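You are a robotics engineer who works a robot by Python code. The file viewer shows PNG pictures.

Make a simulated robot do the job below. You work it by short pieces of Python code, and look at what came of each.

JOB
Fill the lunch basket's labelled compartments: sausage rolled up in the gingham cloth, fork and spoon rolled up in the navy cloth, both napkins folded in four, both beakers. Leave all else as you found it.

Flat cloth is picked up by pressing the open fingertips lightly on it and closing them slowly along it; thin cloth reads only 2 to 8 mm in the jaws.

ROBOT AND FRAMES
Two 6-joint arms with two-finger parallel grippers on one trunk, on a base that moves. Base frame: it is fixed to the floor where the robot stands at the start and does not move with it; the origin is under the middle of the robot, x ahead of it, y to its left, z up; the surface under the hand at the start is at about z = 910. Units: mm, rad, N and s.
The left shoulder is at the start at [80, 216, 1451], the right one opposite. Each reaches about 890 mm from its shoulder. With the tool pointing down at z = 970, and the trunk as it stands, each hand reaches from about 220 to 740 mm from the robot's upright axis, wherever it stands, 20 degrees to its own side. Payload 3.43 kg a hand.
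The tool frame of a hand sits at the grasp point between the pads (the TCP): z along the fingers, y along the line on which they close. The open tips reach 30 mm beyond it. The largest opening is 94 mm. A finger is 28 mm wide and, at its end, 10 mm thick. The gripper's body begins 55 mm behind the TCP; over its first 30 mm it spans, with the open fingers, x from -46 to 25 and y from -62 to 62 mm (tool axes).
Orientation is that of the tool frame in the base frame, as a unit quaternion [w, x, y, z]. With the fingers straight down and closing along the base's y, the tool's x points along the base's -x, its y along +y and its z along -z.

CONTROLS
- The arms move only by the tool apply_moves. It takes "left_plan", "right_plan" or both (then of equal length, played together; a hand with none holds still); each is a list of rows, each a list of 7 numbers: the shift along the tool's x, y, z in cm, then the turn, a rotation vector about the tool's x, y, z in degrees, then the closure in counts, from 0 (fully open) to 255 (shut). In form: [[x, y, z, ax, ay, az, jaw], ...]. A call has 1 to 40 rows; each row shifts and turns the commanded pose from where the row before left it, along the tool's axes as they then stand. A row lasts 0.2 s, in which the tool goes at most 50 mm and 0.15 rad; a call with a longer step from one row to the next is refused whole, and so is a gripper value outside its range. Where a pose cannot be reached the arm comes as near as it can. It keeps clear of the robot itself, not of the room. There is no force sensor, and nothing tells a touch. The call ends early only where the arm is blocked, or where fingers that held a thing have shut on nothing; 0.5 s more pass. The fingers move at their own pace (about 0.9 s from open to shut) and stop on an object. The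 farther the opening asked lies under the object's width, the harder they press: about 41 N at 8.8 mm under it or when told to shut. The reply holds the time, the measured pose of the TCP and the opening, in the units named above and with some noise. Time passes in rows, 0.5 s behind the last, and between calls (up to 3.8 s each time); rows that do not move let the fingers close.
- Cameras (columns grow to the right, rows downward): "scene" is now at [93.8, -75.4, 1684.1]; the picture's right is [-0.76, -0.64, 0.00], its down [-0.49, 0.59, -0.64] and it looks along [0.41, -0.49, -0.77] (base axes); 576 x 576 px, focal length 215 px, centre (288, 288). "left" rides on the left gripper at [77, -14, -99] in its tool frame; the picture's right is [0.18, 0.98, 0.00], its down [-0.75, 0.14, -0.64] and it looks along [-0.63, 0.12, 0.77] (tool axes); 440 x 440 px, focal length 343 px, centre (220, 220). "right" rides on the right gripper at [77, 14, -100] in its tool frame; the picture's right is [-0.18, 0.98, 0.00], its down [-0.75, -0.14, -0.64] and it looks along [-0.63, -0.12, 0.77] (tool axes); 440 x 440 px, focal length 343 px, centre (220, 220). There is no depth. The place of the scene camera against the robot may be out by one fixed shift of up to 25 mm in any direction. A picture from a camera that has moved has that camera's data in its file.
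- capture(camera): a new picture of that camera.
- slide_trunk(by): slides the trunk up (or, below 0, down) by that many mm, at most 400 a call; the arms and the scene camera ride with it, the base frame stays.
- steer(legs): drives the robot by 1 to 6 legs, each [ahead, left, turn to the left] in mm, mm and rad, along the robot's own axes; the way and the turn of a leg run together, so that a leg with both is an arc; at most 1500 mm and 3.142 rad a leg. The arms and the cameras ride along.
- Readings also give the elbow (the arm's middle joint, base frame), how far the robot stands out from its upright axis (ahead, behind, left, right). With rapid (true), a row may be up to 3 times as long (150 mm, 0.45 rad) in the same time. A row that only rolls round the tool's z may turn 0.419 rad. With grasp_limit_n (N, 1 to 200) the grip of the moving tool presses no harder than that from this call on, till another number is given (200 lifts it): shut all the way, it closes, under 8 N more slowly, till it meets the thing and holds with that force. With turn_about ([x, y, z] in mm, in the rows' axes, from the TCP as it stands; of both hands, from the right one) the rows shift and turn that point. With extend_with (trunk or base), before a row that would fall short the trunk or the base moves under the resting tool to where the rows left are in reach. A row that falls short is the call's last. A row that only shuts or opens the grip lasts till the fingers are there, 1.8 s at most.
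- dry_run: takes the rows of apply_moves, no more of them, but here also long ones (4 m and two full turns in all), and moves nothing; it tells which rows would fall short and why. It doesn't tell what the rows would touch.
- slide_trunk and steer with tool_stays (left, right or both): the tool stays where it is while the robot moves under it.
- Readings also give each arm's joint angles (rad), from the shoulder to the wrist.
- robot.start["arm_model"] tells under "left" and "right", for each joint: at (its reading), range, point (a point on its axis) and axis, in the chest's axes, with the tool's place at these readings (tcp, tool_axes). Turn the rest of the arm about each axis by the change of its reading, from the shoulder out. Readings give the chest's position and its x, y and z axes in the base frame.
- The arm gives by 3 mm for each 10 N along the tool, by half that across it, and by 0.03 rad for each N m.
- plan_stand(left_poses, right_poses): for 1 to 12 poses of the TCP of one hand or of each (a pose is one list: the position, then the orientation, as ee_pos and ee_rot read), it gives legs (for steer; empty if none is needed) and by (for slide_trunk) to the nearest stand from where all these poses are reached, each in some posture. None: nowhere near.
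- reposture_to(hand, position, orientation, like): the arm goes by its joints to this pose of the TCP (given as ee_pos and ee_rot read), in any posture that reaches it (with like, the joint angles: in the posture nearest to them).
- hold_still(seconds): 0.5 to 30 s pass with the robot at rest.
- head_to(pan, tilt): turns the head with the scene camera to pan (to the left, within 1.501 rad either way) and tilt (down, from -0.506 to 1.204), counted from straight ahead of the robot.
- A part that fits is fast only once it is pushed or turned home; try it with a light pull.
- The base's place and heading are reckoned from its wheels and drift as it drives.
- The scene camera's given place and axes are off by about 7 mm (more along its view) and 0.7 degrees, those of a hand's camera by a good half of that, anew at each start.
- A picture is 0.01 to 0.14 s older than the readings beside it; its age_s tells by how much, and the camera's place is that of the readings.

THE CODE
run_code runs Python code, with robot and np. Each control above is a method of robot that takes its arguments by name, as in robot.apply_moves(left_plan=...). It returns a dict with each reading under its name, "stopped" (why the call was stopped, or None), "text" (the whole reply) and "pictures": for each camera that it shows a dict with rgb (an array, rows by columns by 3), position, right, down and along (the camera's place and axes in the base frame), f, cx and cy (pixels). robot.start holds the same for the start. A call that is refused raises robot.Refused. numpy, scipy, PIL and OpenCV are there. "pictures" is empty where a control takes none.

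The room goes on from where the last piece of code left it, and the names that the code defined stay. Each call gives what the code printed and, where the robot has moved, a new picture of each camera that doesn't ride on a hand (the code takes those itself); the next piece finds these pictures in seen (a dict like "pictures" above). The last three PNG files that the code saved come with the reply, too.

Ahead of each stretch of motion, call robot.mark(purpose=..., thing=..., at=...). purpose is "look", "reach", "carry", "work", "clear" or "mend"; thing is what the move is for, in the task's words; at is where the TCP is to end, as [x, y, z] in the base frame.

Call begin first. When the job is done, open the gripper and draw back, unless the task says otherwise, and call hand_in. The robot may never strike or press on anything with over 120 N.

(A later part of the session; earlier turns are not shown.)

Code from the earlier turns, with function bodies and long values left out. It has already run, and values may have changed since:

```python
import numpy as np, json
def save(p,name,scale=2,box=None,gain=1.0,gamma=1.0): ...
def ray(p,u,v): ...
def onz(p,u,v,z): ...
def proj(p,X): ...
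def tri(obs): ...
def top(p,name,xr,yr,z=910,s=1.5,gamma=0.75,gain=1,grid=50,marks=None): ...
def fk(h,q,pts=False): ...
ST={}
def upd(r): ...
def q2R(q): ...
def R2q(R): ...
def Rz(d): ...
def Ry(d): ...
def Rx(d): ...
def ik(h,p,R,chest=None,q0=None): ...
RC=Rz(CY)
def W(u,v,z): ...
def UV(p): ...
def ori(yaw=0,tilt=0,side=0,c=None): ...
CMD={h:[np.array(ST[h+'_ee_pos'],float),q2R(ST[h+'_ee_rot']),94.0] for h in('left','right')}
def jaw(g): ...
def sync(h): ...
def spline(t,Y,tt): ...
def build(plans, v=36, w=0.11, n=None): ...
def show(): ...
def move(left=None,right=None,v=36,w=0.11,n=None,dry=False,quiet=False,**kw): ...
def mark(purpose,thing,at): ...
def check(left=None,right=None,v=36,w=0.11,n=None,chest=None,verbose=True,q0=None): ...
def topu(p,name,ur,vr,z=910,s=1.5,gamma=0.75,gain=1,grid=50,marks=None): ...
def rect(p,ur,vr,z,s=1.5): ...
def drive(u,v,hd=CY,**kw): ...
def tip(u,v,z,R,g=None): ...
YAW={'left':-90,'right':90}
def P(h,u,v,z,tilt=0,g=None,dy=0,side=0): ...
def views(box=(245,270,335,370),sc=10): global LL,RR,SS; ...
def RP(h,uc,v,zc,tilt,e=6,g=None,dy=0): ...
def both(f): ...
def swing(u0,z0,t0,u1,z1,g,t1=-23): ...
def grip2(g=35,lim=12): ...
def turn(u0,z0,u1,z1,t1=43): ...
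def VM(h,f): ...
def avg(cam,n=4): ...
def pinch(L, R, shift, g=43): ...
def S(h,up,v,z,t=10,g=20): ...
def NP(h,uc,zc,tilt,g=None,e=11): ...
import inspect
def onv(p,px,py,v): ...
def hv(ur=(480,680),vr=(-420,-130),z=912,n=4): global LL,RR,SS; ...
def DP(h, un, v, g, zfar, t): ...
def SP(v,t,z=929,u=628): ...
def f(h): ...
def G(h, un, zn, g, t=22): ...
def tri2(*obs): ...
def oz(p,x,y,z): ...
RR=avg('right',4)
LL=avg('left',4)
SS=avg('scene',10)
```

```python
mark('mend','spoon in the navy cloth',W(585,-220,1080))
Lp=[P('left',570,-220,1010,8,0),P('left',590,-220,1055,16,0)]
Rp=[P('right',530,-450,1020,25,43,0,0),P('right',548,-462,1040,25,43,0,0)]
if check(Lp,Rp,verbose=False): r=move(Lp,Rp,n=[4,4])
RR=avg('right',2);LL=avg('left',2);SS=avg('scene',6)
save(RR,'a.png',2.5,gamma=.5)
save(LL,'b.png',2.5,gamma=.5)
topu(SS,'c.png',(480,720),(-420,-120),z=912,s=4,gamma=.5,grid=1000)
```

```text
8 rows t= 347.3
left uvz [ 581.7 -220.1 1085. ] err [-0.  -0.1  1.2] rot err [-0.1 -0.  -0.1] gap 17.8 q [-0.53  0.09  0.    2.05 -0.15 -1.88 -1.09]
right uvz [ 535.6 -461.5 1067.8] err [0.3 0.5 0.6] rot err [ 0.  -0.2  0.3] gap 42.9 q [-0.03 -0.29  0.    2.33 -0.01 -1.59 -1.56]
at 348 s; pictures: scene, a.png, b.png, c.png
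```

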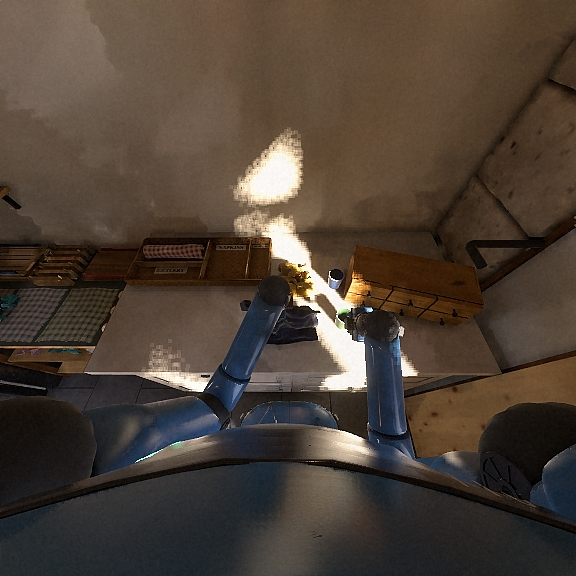

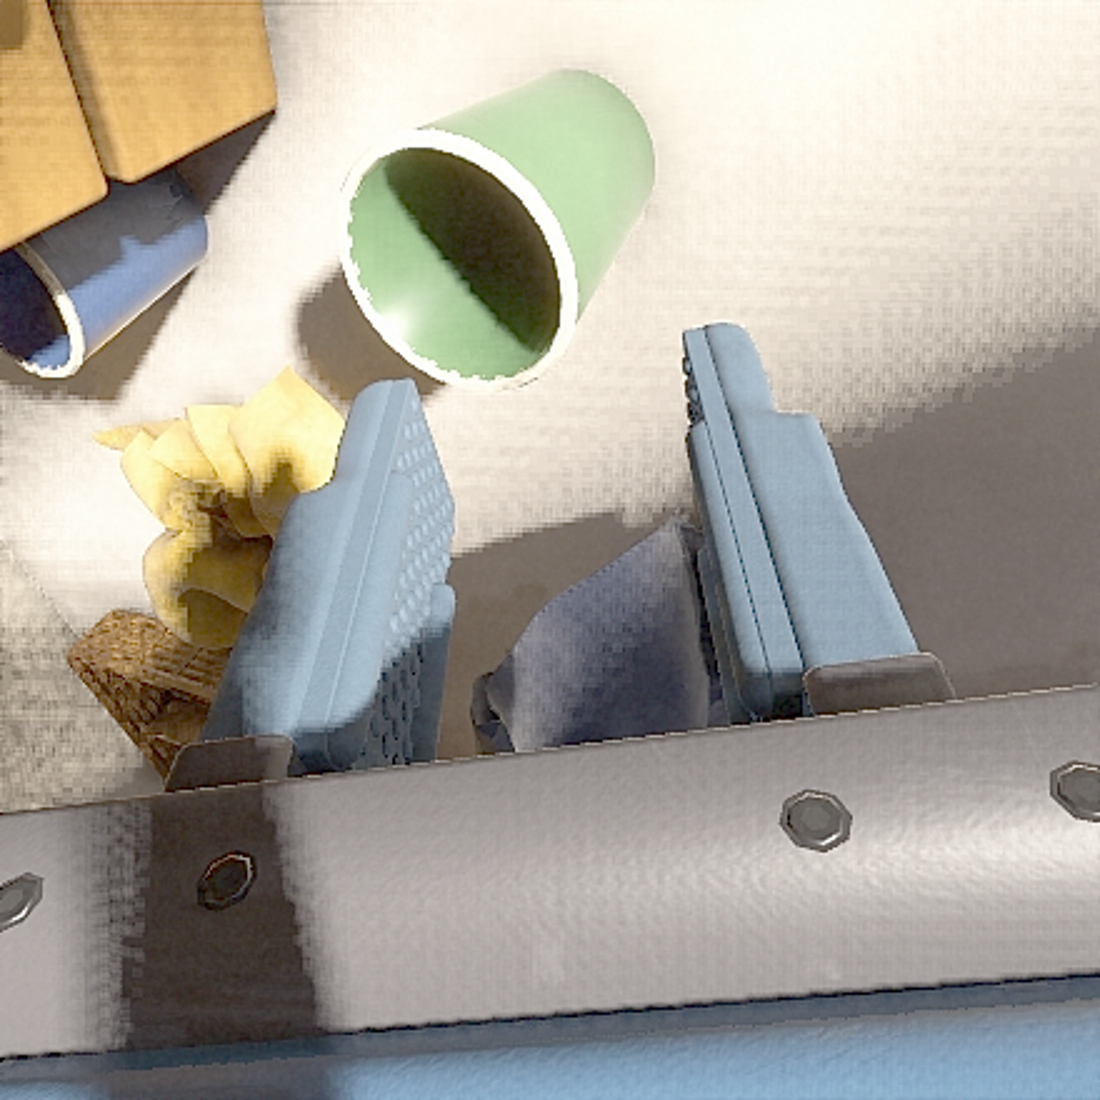

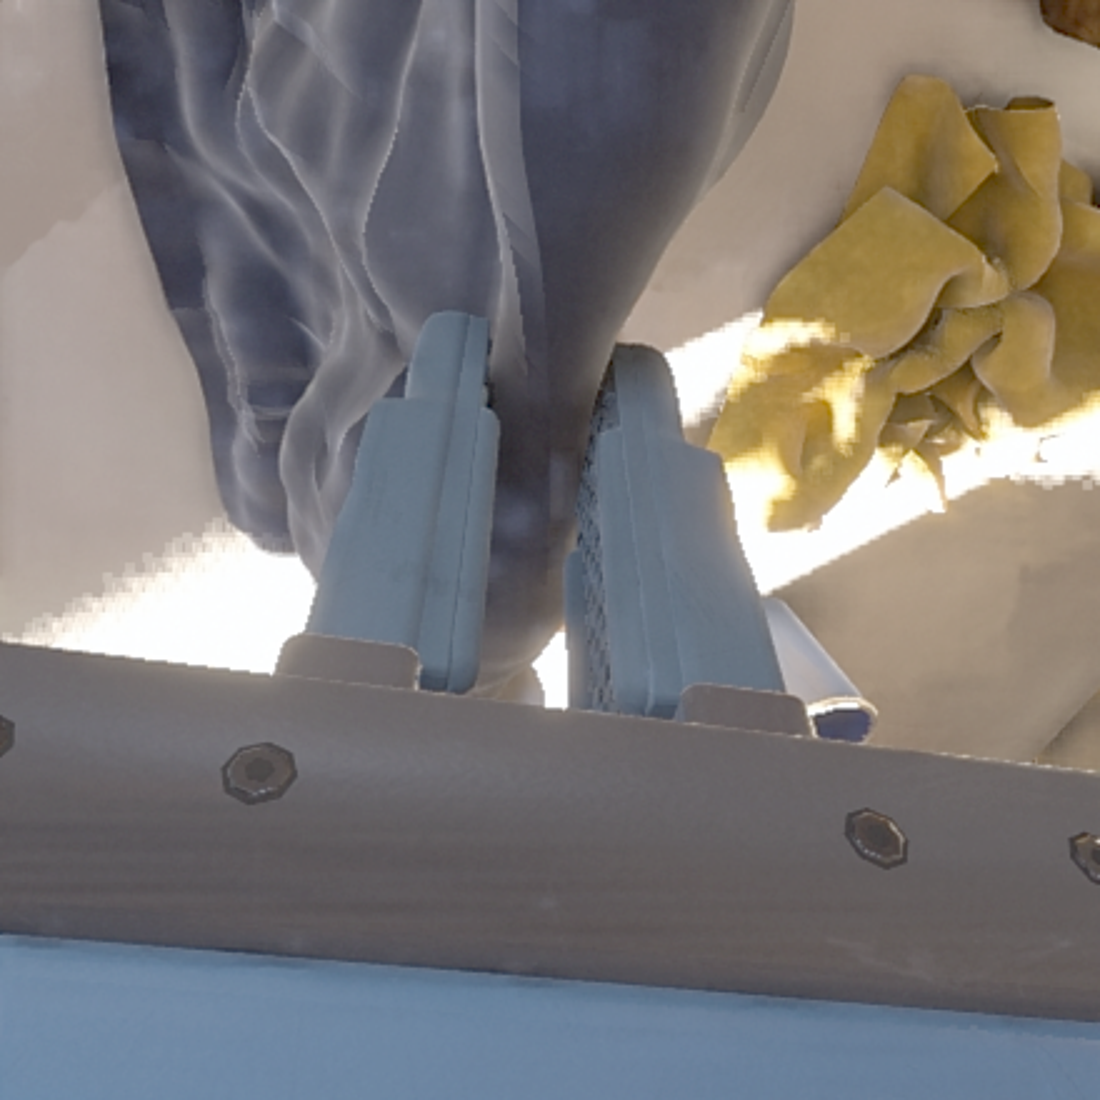

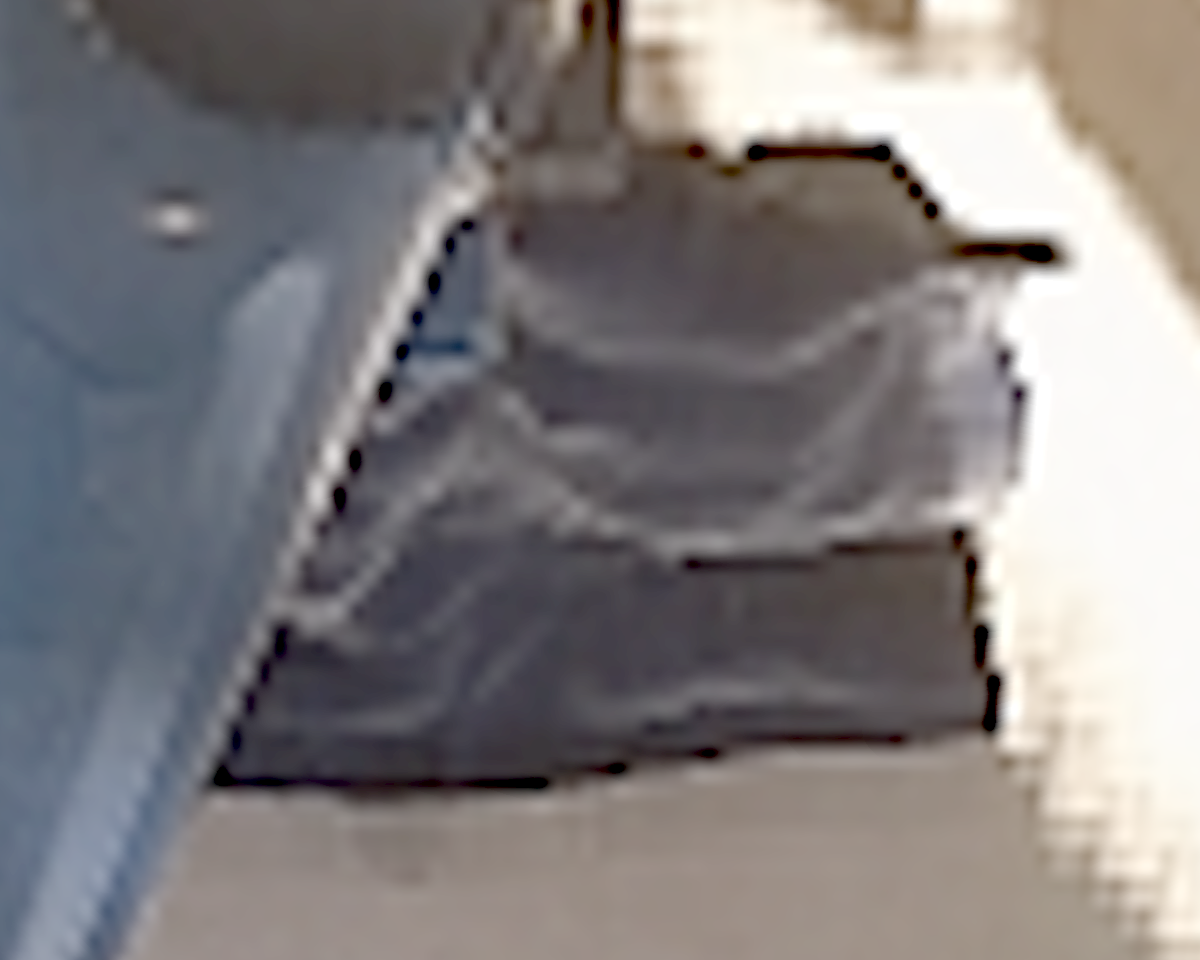

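```python
mark('mend','fork',W(555,-285,990))
Lp=[P('left',585,-215,1110,24,0),P('left',590,-150,1125,26,0),P('left',590,-70,1125,26,0),P('left',590,-55,1125,26,0)]
Rp=[P('right',548,-450,1035,20,40),P('right',548,-420,1020,12,36),P('right',552,-340,985,3,32),P('right',553,-300,962,0,32)]
if check(Lp,Rp,verbose=False): r=move(Lp,Rp,n=[3,3,4,2])
RR=avg('right',3);SS=avg('scene',6)
save(RR,'a.png',2,gamma=.6)
topu(RR,'b.png',(480,640),(-400,-150),z=917,s=4,gamma=.6,grid=20)
topu(SS,'c.png',(440,760),(-420,60),z=912,s=2.2,gamma=.5,grid=50)
```

```text
12 rows t= 350.8
left uvz [ 577.1  -55.3 1152.1] err [ 0.3 -0.3  0.1] rot err [-0.1  0.   0.1] gap 17.8 q [-0.06 -0.05  0.    2.41 -0.03 -1.9  -1.52]
right uvz [ 552.6 -299.5  992.2] err [-0.4  0.5  0.2] rot err [ 0.2 -0.   0.1] gap 31.8 q [-0.47  0.06  0.    1.79  0.   -1.86 -1.11]
at 351 s; pictures: scene, a.png, b.png, c.png
```

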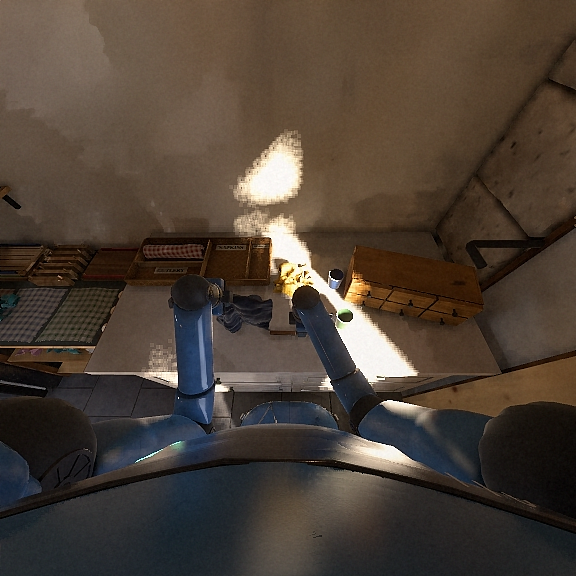

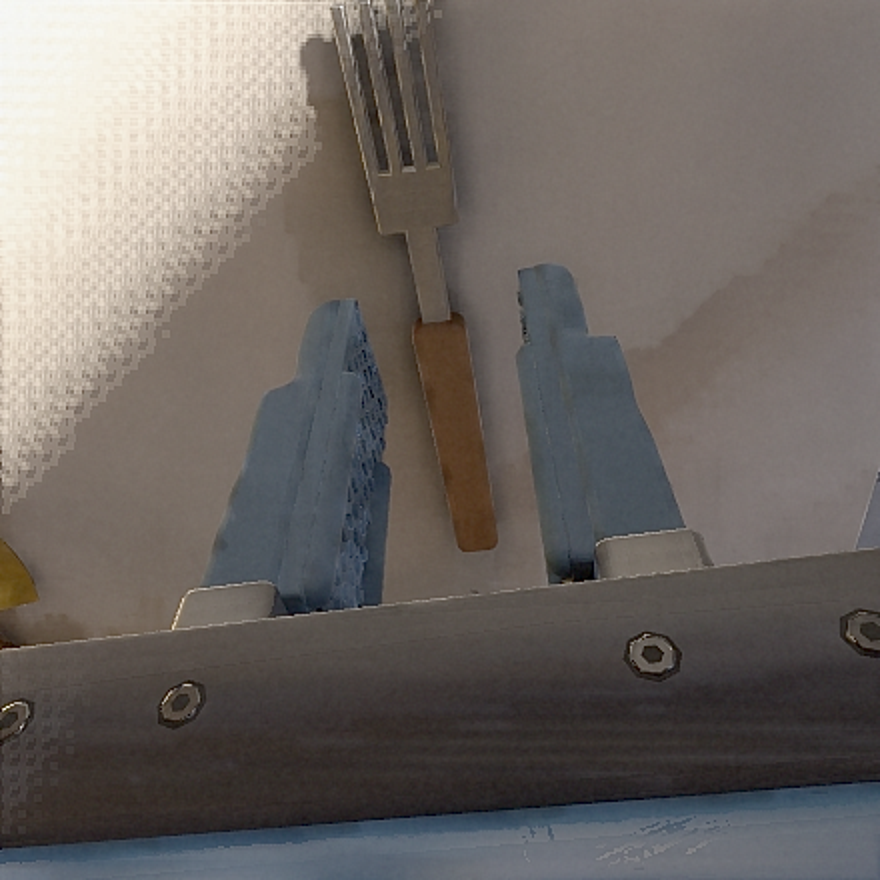

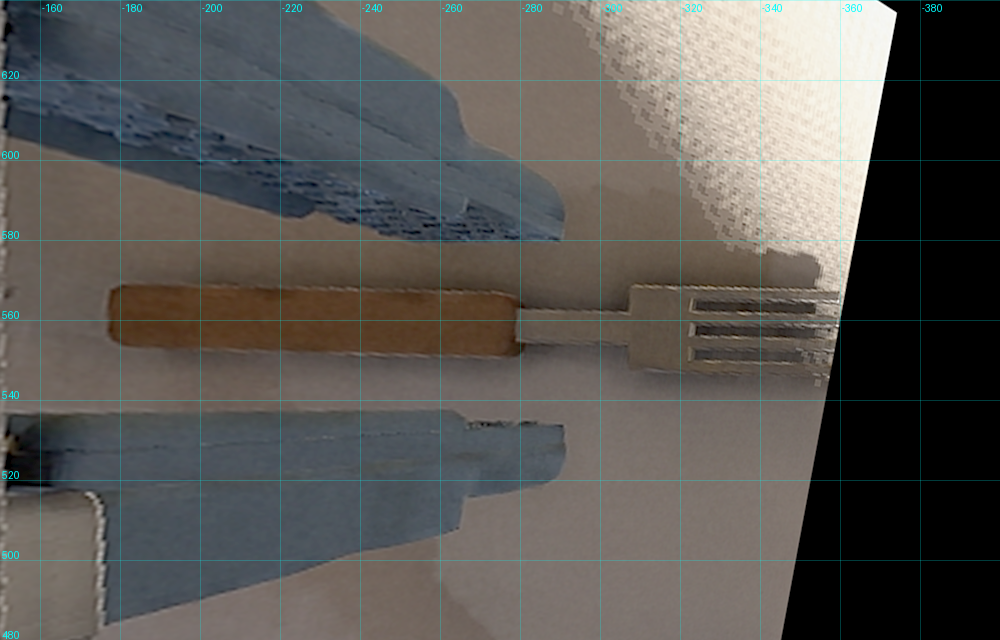

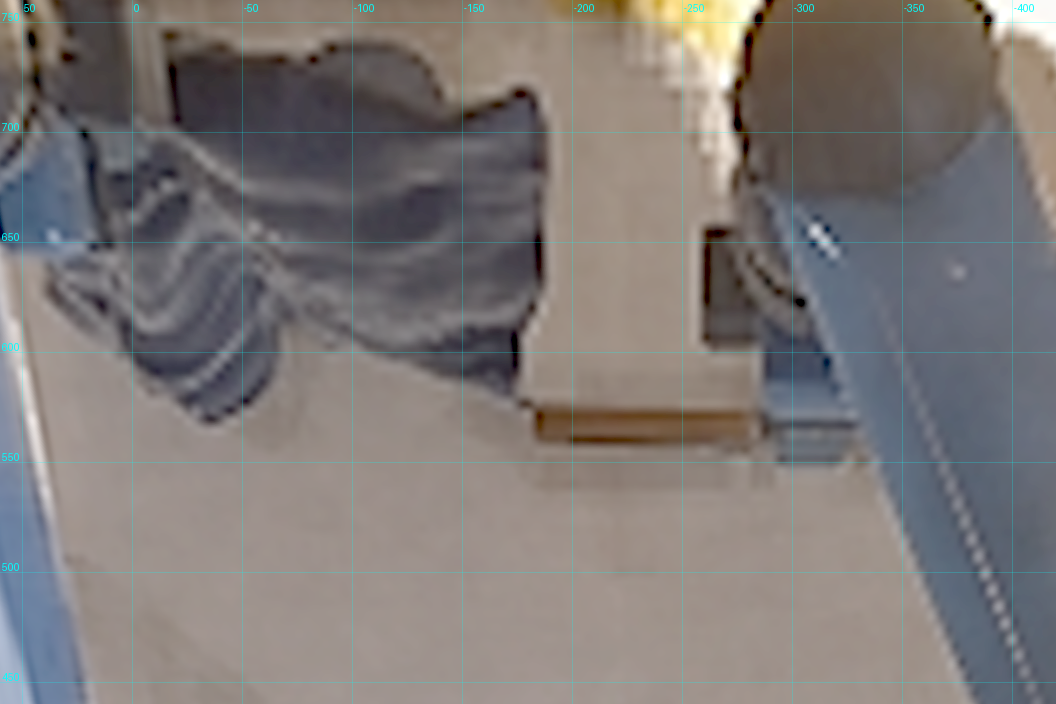

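```python
mark('reach','fork',W(559,-264,940))
r=move(None,[P('right',559,-266,930,0,30,-1),P('right',559,-264,909.8,0,28,-1)],n=[3,3],quiet=True)
r=move(None,[P('right',559,-264,909.8,0,0,-1)],n=[2],grasp_limit_n=30)
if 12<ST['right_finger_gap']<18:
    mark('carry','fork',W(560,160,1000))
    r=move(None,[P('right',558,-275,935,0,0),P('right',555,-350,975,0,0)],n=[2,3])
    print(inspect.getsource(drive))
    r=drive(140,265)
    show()
SS=avg('scene',4);save(SS,'a.png',5,box=(190,220,390,400),gamma=.6)
topu(SS,'b.png',(420,900),(80,560),z=912,s=2,gamma=.5,grid=50)
```

```text
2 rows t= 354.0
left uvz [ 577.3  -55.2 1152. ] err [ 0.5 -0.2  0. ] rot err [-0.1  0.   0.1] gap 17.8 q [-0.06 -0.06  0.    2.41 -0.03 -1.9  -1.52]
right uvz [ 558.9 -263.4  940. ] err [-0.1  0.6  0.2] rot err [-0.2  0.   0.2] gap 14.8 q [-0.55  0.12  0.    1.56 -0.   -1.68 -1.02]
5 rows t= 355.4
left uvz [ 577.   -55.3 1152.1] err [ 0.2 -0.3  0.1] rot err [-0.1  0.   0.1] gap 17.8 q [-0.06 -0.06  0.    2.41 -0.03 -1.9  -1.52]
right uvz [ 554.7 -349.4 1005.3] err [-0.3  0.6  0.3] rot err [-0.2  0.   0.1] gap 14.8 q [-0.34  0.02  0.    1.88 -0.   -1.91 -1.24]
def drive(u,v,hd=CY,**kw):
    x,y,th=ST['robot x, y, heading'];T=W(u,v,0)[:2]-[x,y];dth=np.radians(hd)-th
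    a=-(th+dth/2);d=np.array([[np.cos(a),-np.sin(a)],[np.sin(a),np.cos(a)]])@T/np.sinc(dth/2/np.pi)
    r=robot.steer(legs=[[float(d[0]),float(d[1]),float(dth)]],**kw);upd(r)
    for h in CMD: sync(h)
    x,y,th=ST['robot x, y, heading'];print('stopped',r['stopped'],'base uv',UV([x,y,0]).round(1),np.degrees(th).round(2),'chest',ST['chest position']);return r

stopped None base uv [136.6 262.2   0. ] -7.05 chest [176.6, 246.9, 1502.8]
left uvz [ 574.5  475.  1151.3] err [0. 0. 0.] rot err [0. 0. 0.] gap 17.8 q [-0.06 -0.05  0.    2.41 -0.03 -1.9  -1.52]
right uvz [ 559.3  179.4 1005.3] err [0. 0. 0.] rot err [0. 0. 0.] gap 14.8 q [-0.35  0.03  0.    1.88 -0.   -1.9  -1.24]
at 369 s; pictures: scene, a.png, b.png
```

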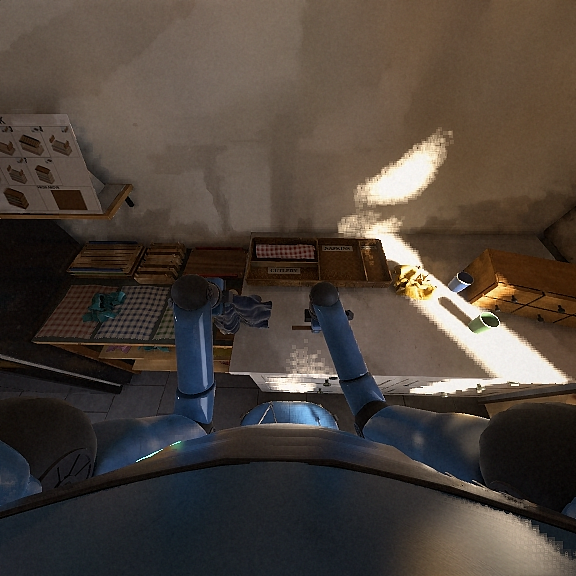

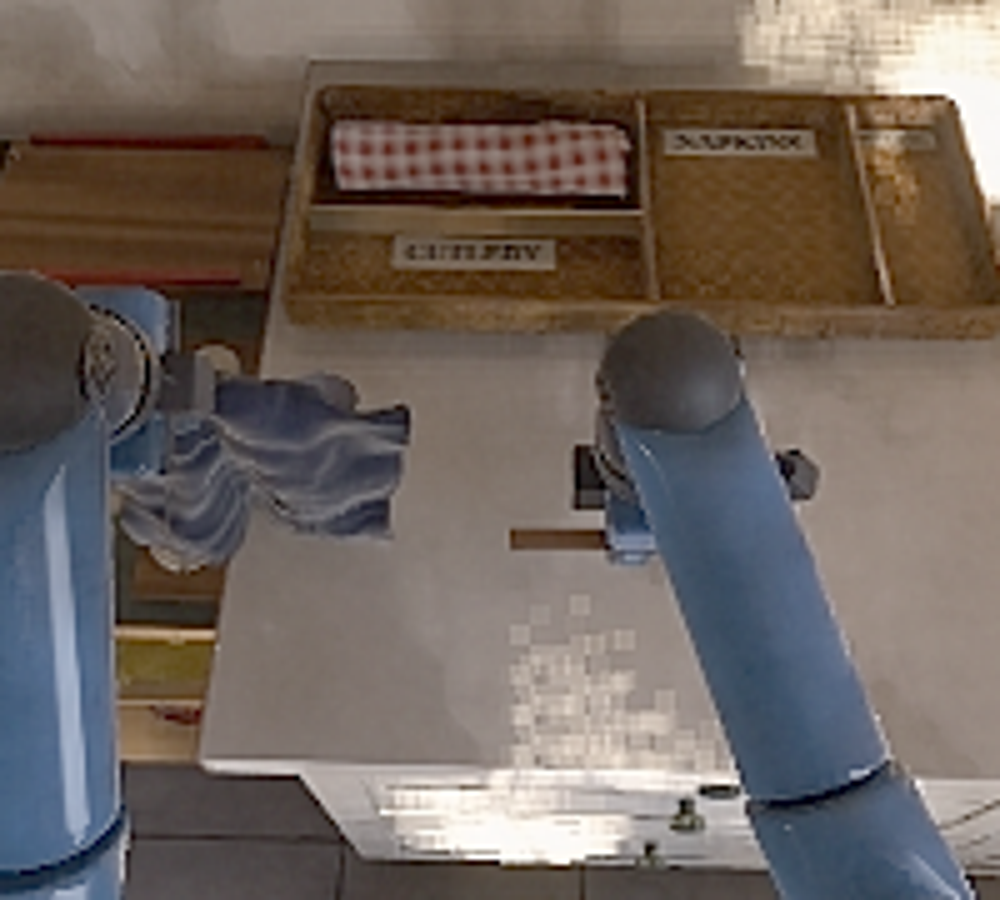

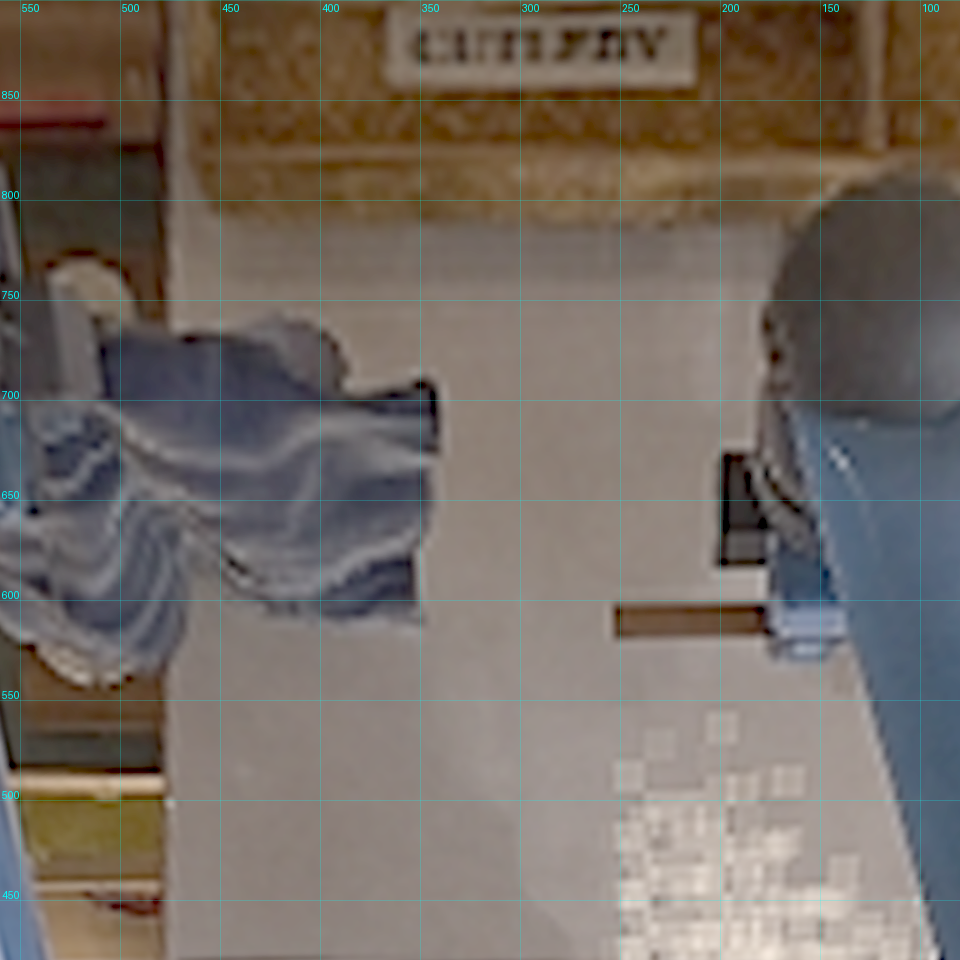

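```python
mark('work','spoon in the navy cloth',W(545,335,944))
Lp=[P('left',680,400,1128,27,0),P('left',752,338,1120,27,0),P('left',742,335,1090,24,0),P('left',680,335,1035,17,0),P('left',610,335,975,8,0),P('left',565,335,935,2,0),P('left',548,335,917,0,0)]
Rp=[P('right',560,130,978,0,0),P('right',562,80,980,0,0),P('right',563,70,980,0,0),P('right',565,70,980,0,0),P('right',570,72,980,0,0),P('right',575,85,980,0,0),P('right',580,100,980,0,0)]
ok=check(Lp,Rp,verbose=False);print(ok)
if ok: r=move(Lp,Rp,n=[5,4,3,4,4,3,3])
hv(ur=(480,800),vr=(130,480),n=3)
```

```text
True
26 rows t= 375.1
left uvz [547.9 330.9 948.6] err [-0.1 -4.1  1.6] rot err [-0.2  0.   0.1] gap 17.8 q [-0.44  0.02  0.    1.71  0.   -1.73 -1.15]
right uvz [ 579.9   95.8 1009. ] err [-0.1 -4.2 -1. ] rot err [ 0.   0.2 -0.2] gap 14.8 q [-0.11  0.03  0.    1.88  0.   -1.92 -1.44]
at 375 s; pictures: scene, a.png, b.png
```

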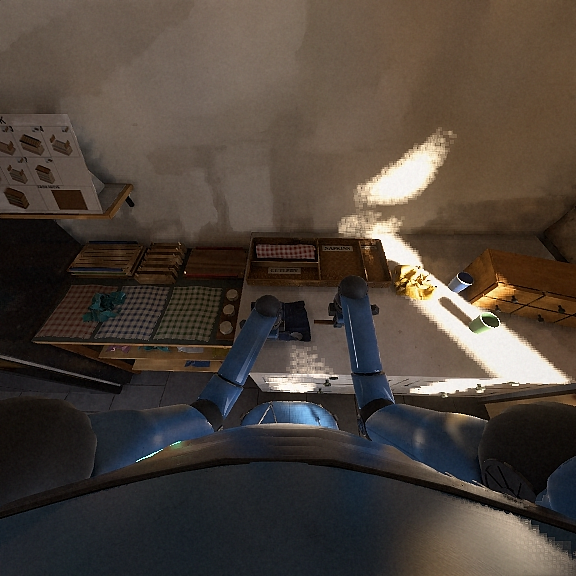

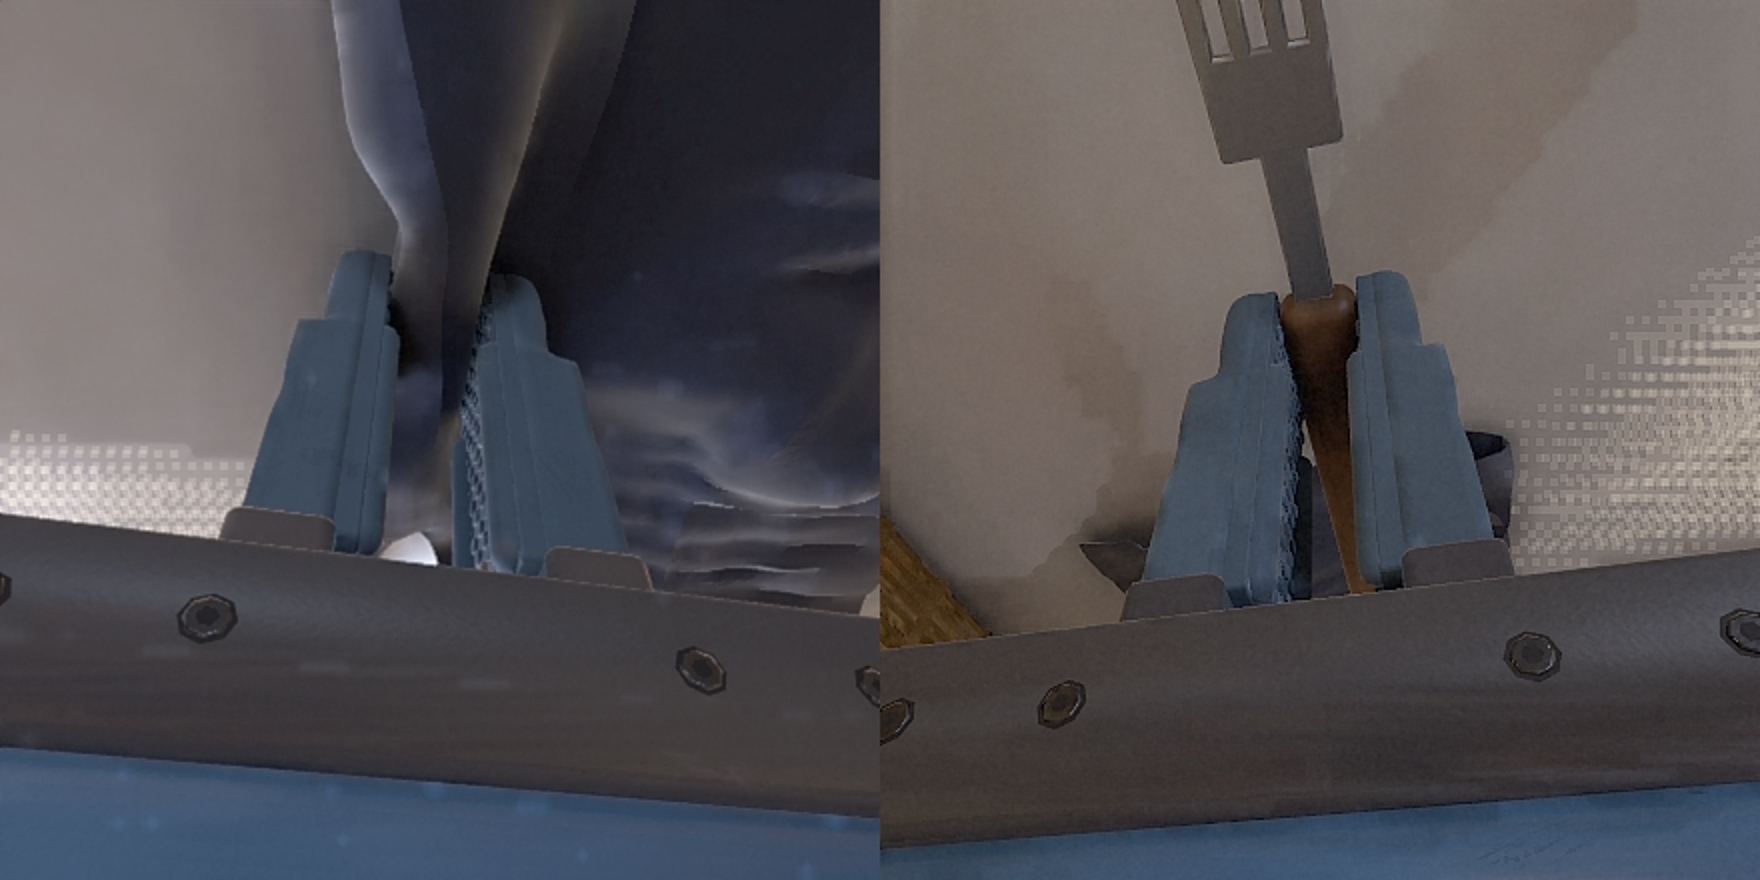

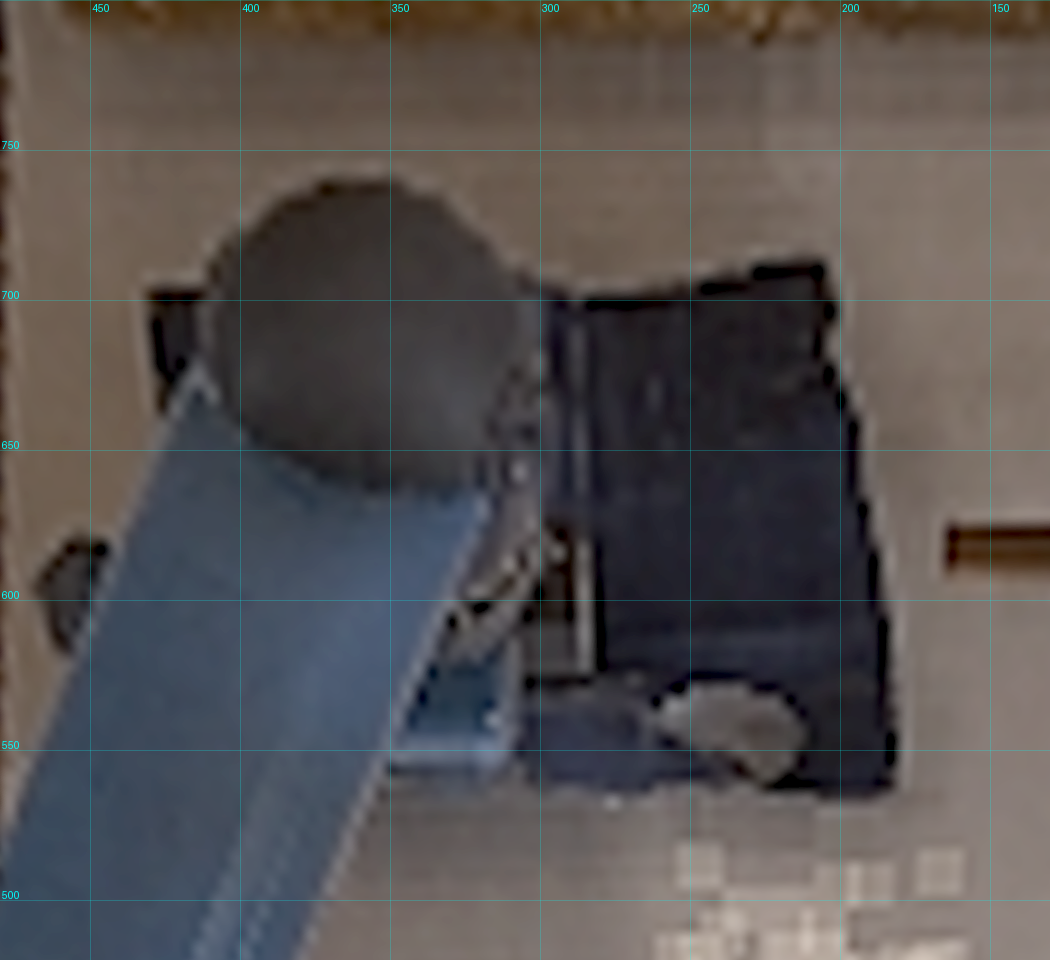

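```python
print(ST['robot x, y, heading']);sync('left');sync('right')
mark('carry','fork',W(600,170,1000))
r=move(None,[P('right',592,165,972,0,0)],n=[4])
RR=avg('right',4);LL=avg('left',4);SS=avg('scene',12)
save(RR,'a.png',3,box=(100,120,440,330),gamma=.5)
save(LL,'b.png',8,box=(150,200,280,310),gamma=.6)
topu(SS,'c.png',(500,640),(160,340),z=916,s=6,gamma=.5,grid=1000)
```

```text
[171.8, 240.6, -0.123]
4 rows t= 376.4
left uvz [547.8 330.8 948.6] err [-0.1 -0.1  0. ] rot err [0. 0. 0.] gap 17.8 q [-0.44  0.02  0.    1.71  0.   -1.72 -1.15]
right uvz [ 592.   165.3 1003.3] err [-0.   0.3  1.3] rot err [ 0.4 -0.1  0.3] gap 14.8 q [-0.28  0.1   0.    1.78  0.01 -1.88 -1.27]
at 376 s; pictures: scene, a.png, b.png, c.png
```

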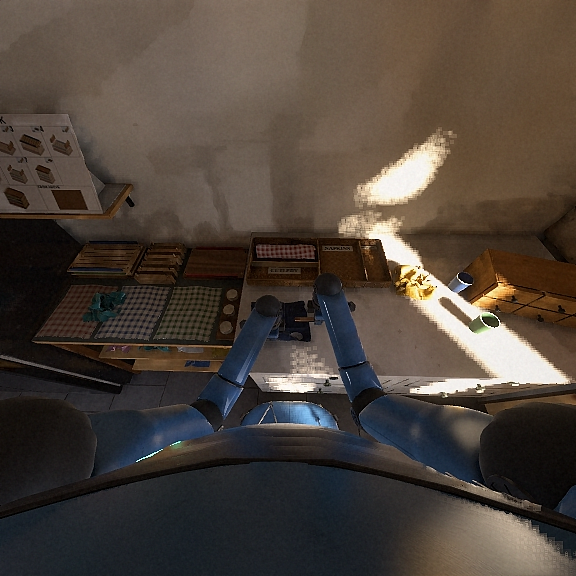

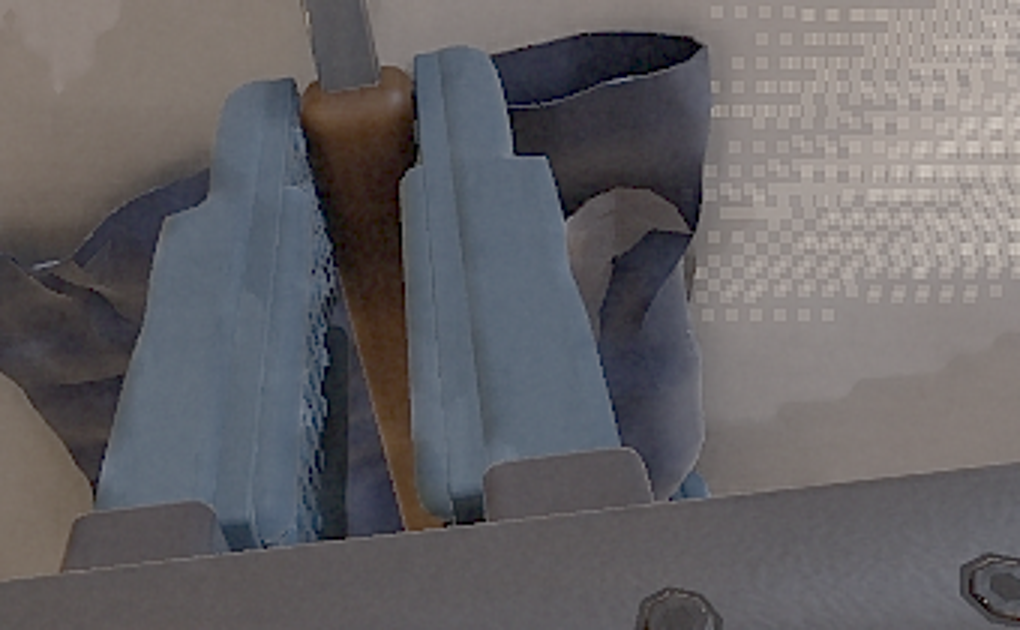

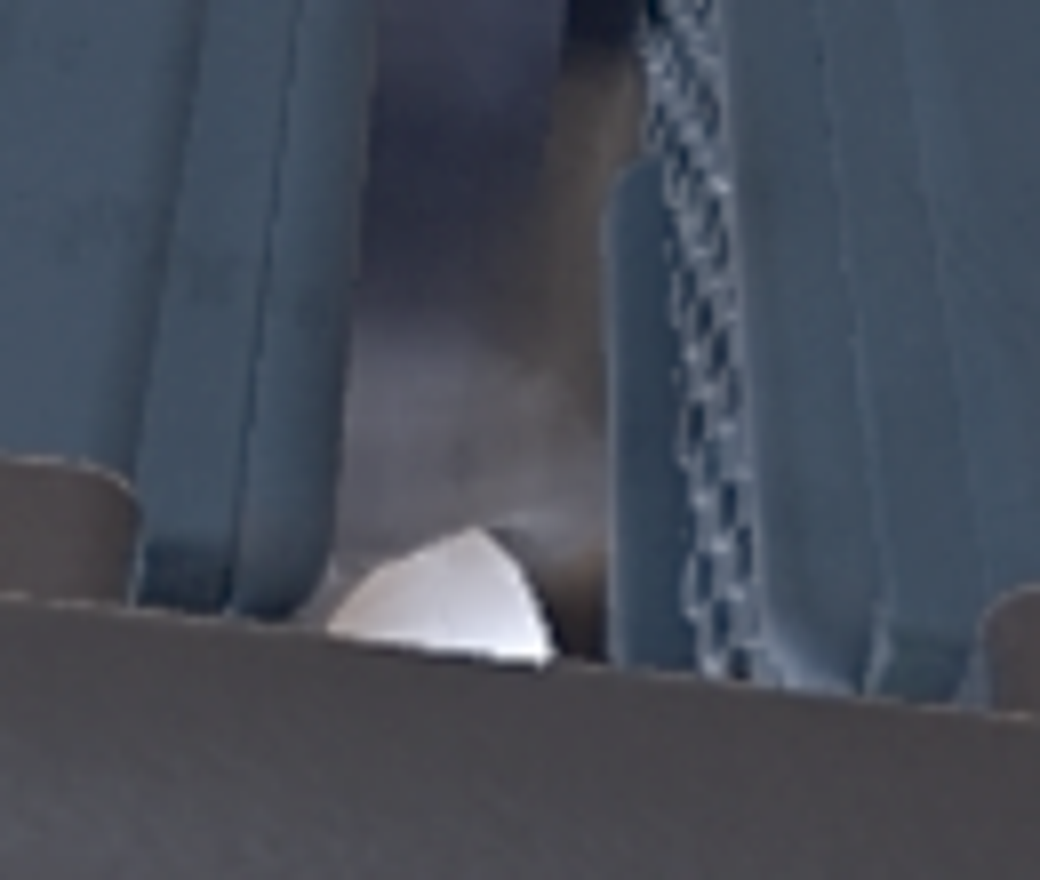

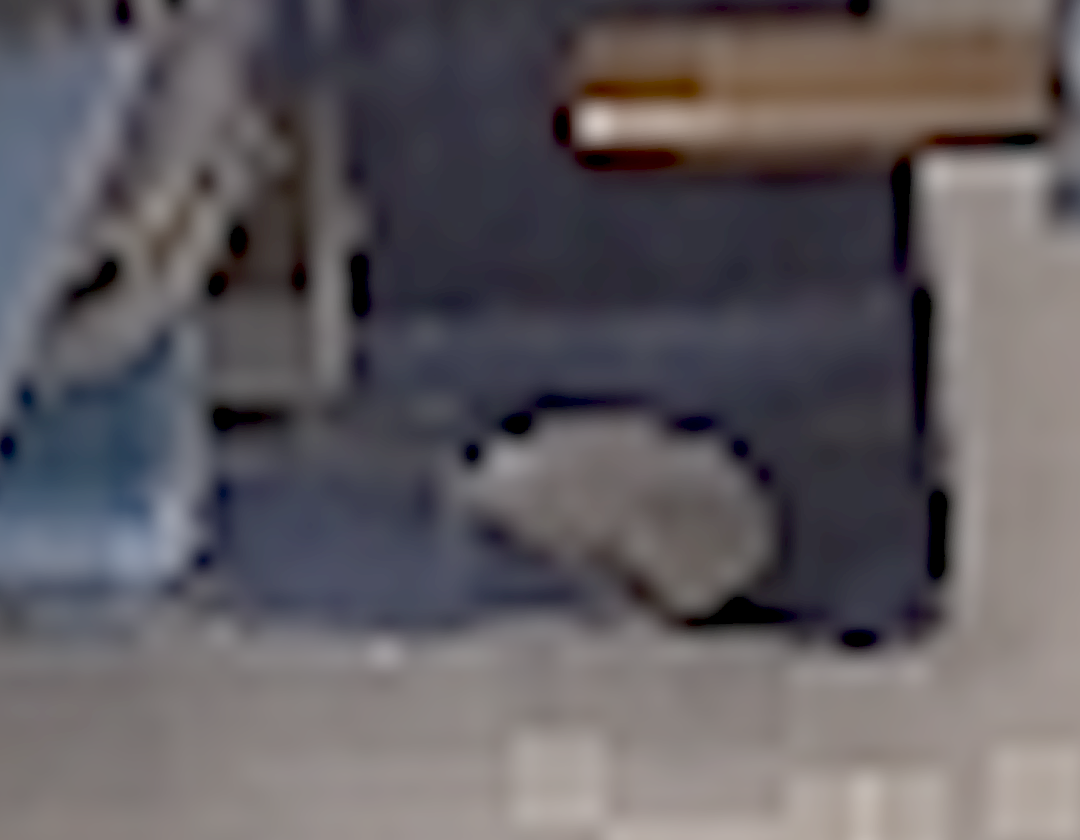

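```python
import inspect
show()
hv((480,760),(140,480),912,4)
```

```text
left uvz [547.8 330.8 948.6] err [-0.1 -0.1  0. ] rot err [0. 0. 0.] gap 17.8 q [-0.44  0.02  0.    1.71  0.   -1.72 -1.15]
right uvz [ 592.   165.3 1003.3] err [-0.   0.3  1.3] rot err [ 0.4 -0.1  0.3] gap 14.8 q [-0.28  0.1   0.    1.78  0.01 -1.88 -1.27]
at 376 s; pictures: a.png, b.png
```

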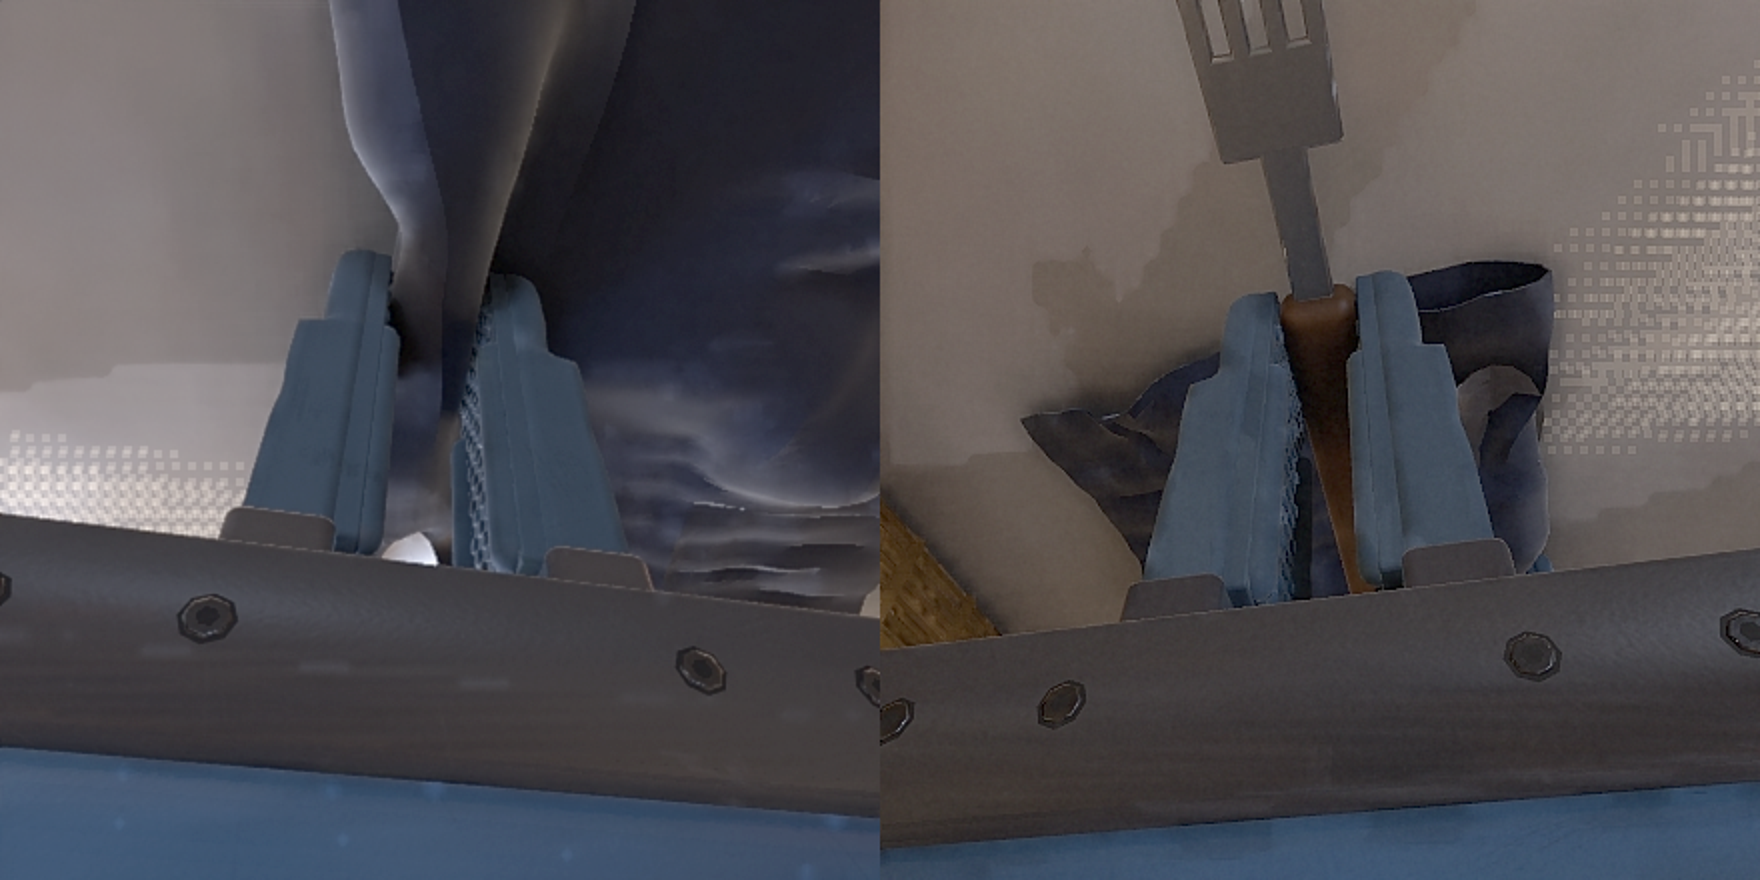

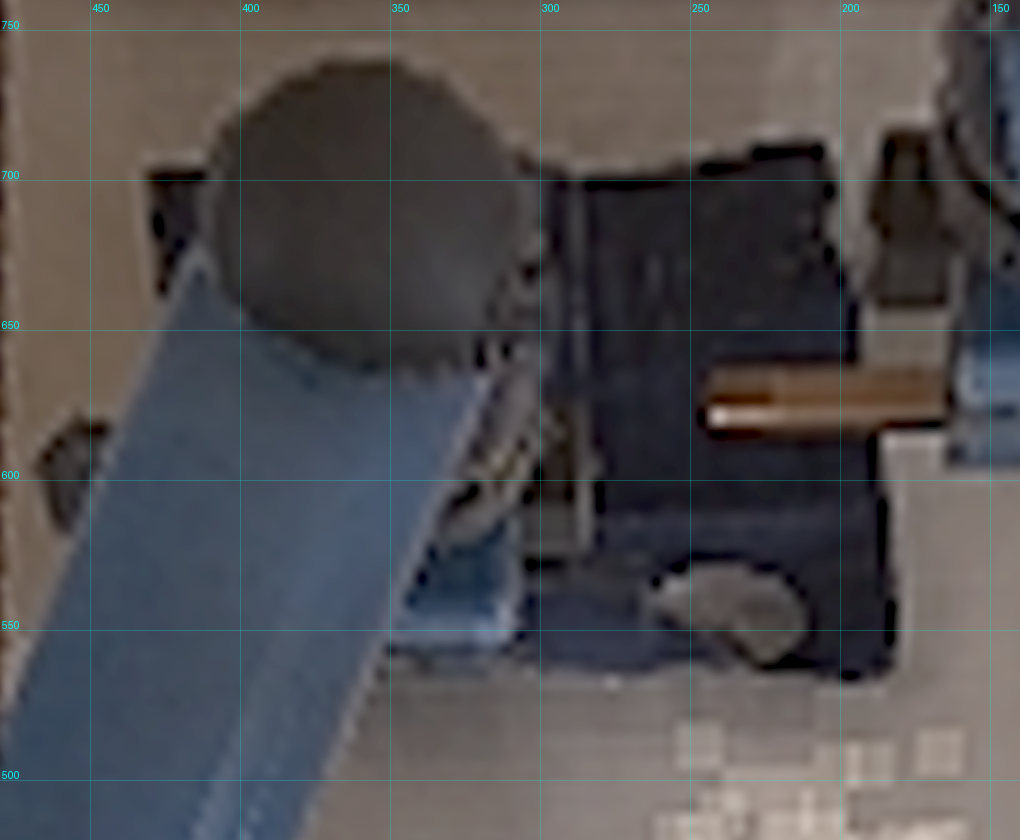

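```python
RR=avg('right',8)
save(RR,'a.png',6,(220,110,360,310),gamma=.55)
topu(RR,'b.png',(500,620),(160,300),z=914,s=7,gamma=.55,grid=20)
print('tip',oz(RR,310,183,918),oz(RR,310,183,924))
print('flap edge',oz(RR,266,157,914),oz(RR,335,136,914),oz(RR,300,151,914))
print(YAW, ST['left_finger_gap'],ST['right_finger_gap'], CMD['left'][2],CMD['right'][2])
```

```text
tip [543.7 219.2 918. ] [544.9 214.8 924. ]
flap edge [569.8 197.3 914. ] [527.9 190.5 914. ] [548.8 196.9 914. ]
{'left': -90, 'right': 90} 17.8 14.8 0 0
at 376 s; pictures: a.png, b.png
```

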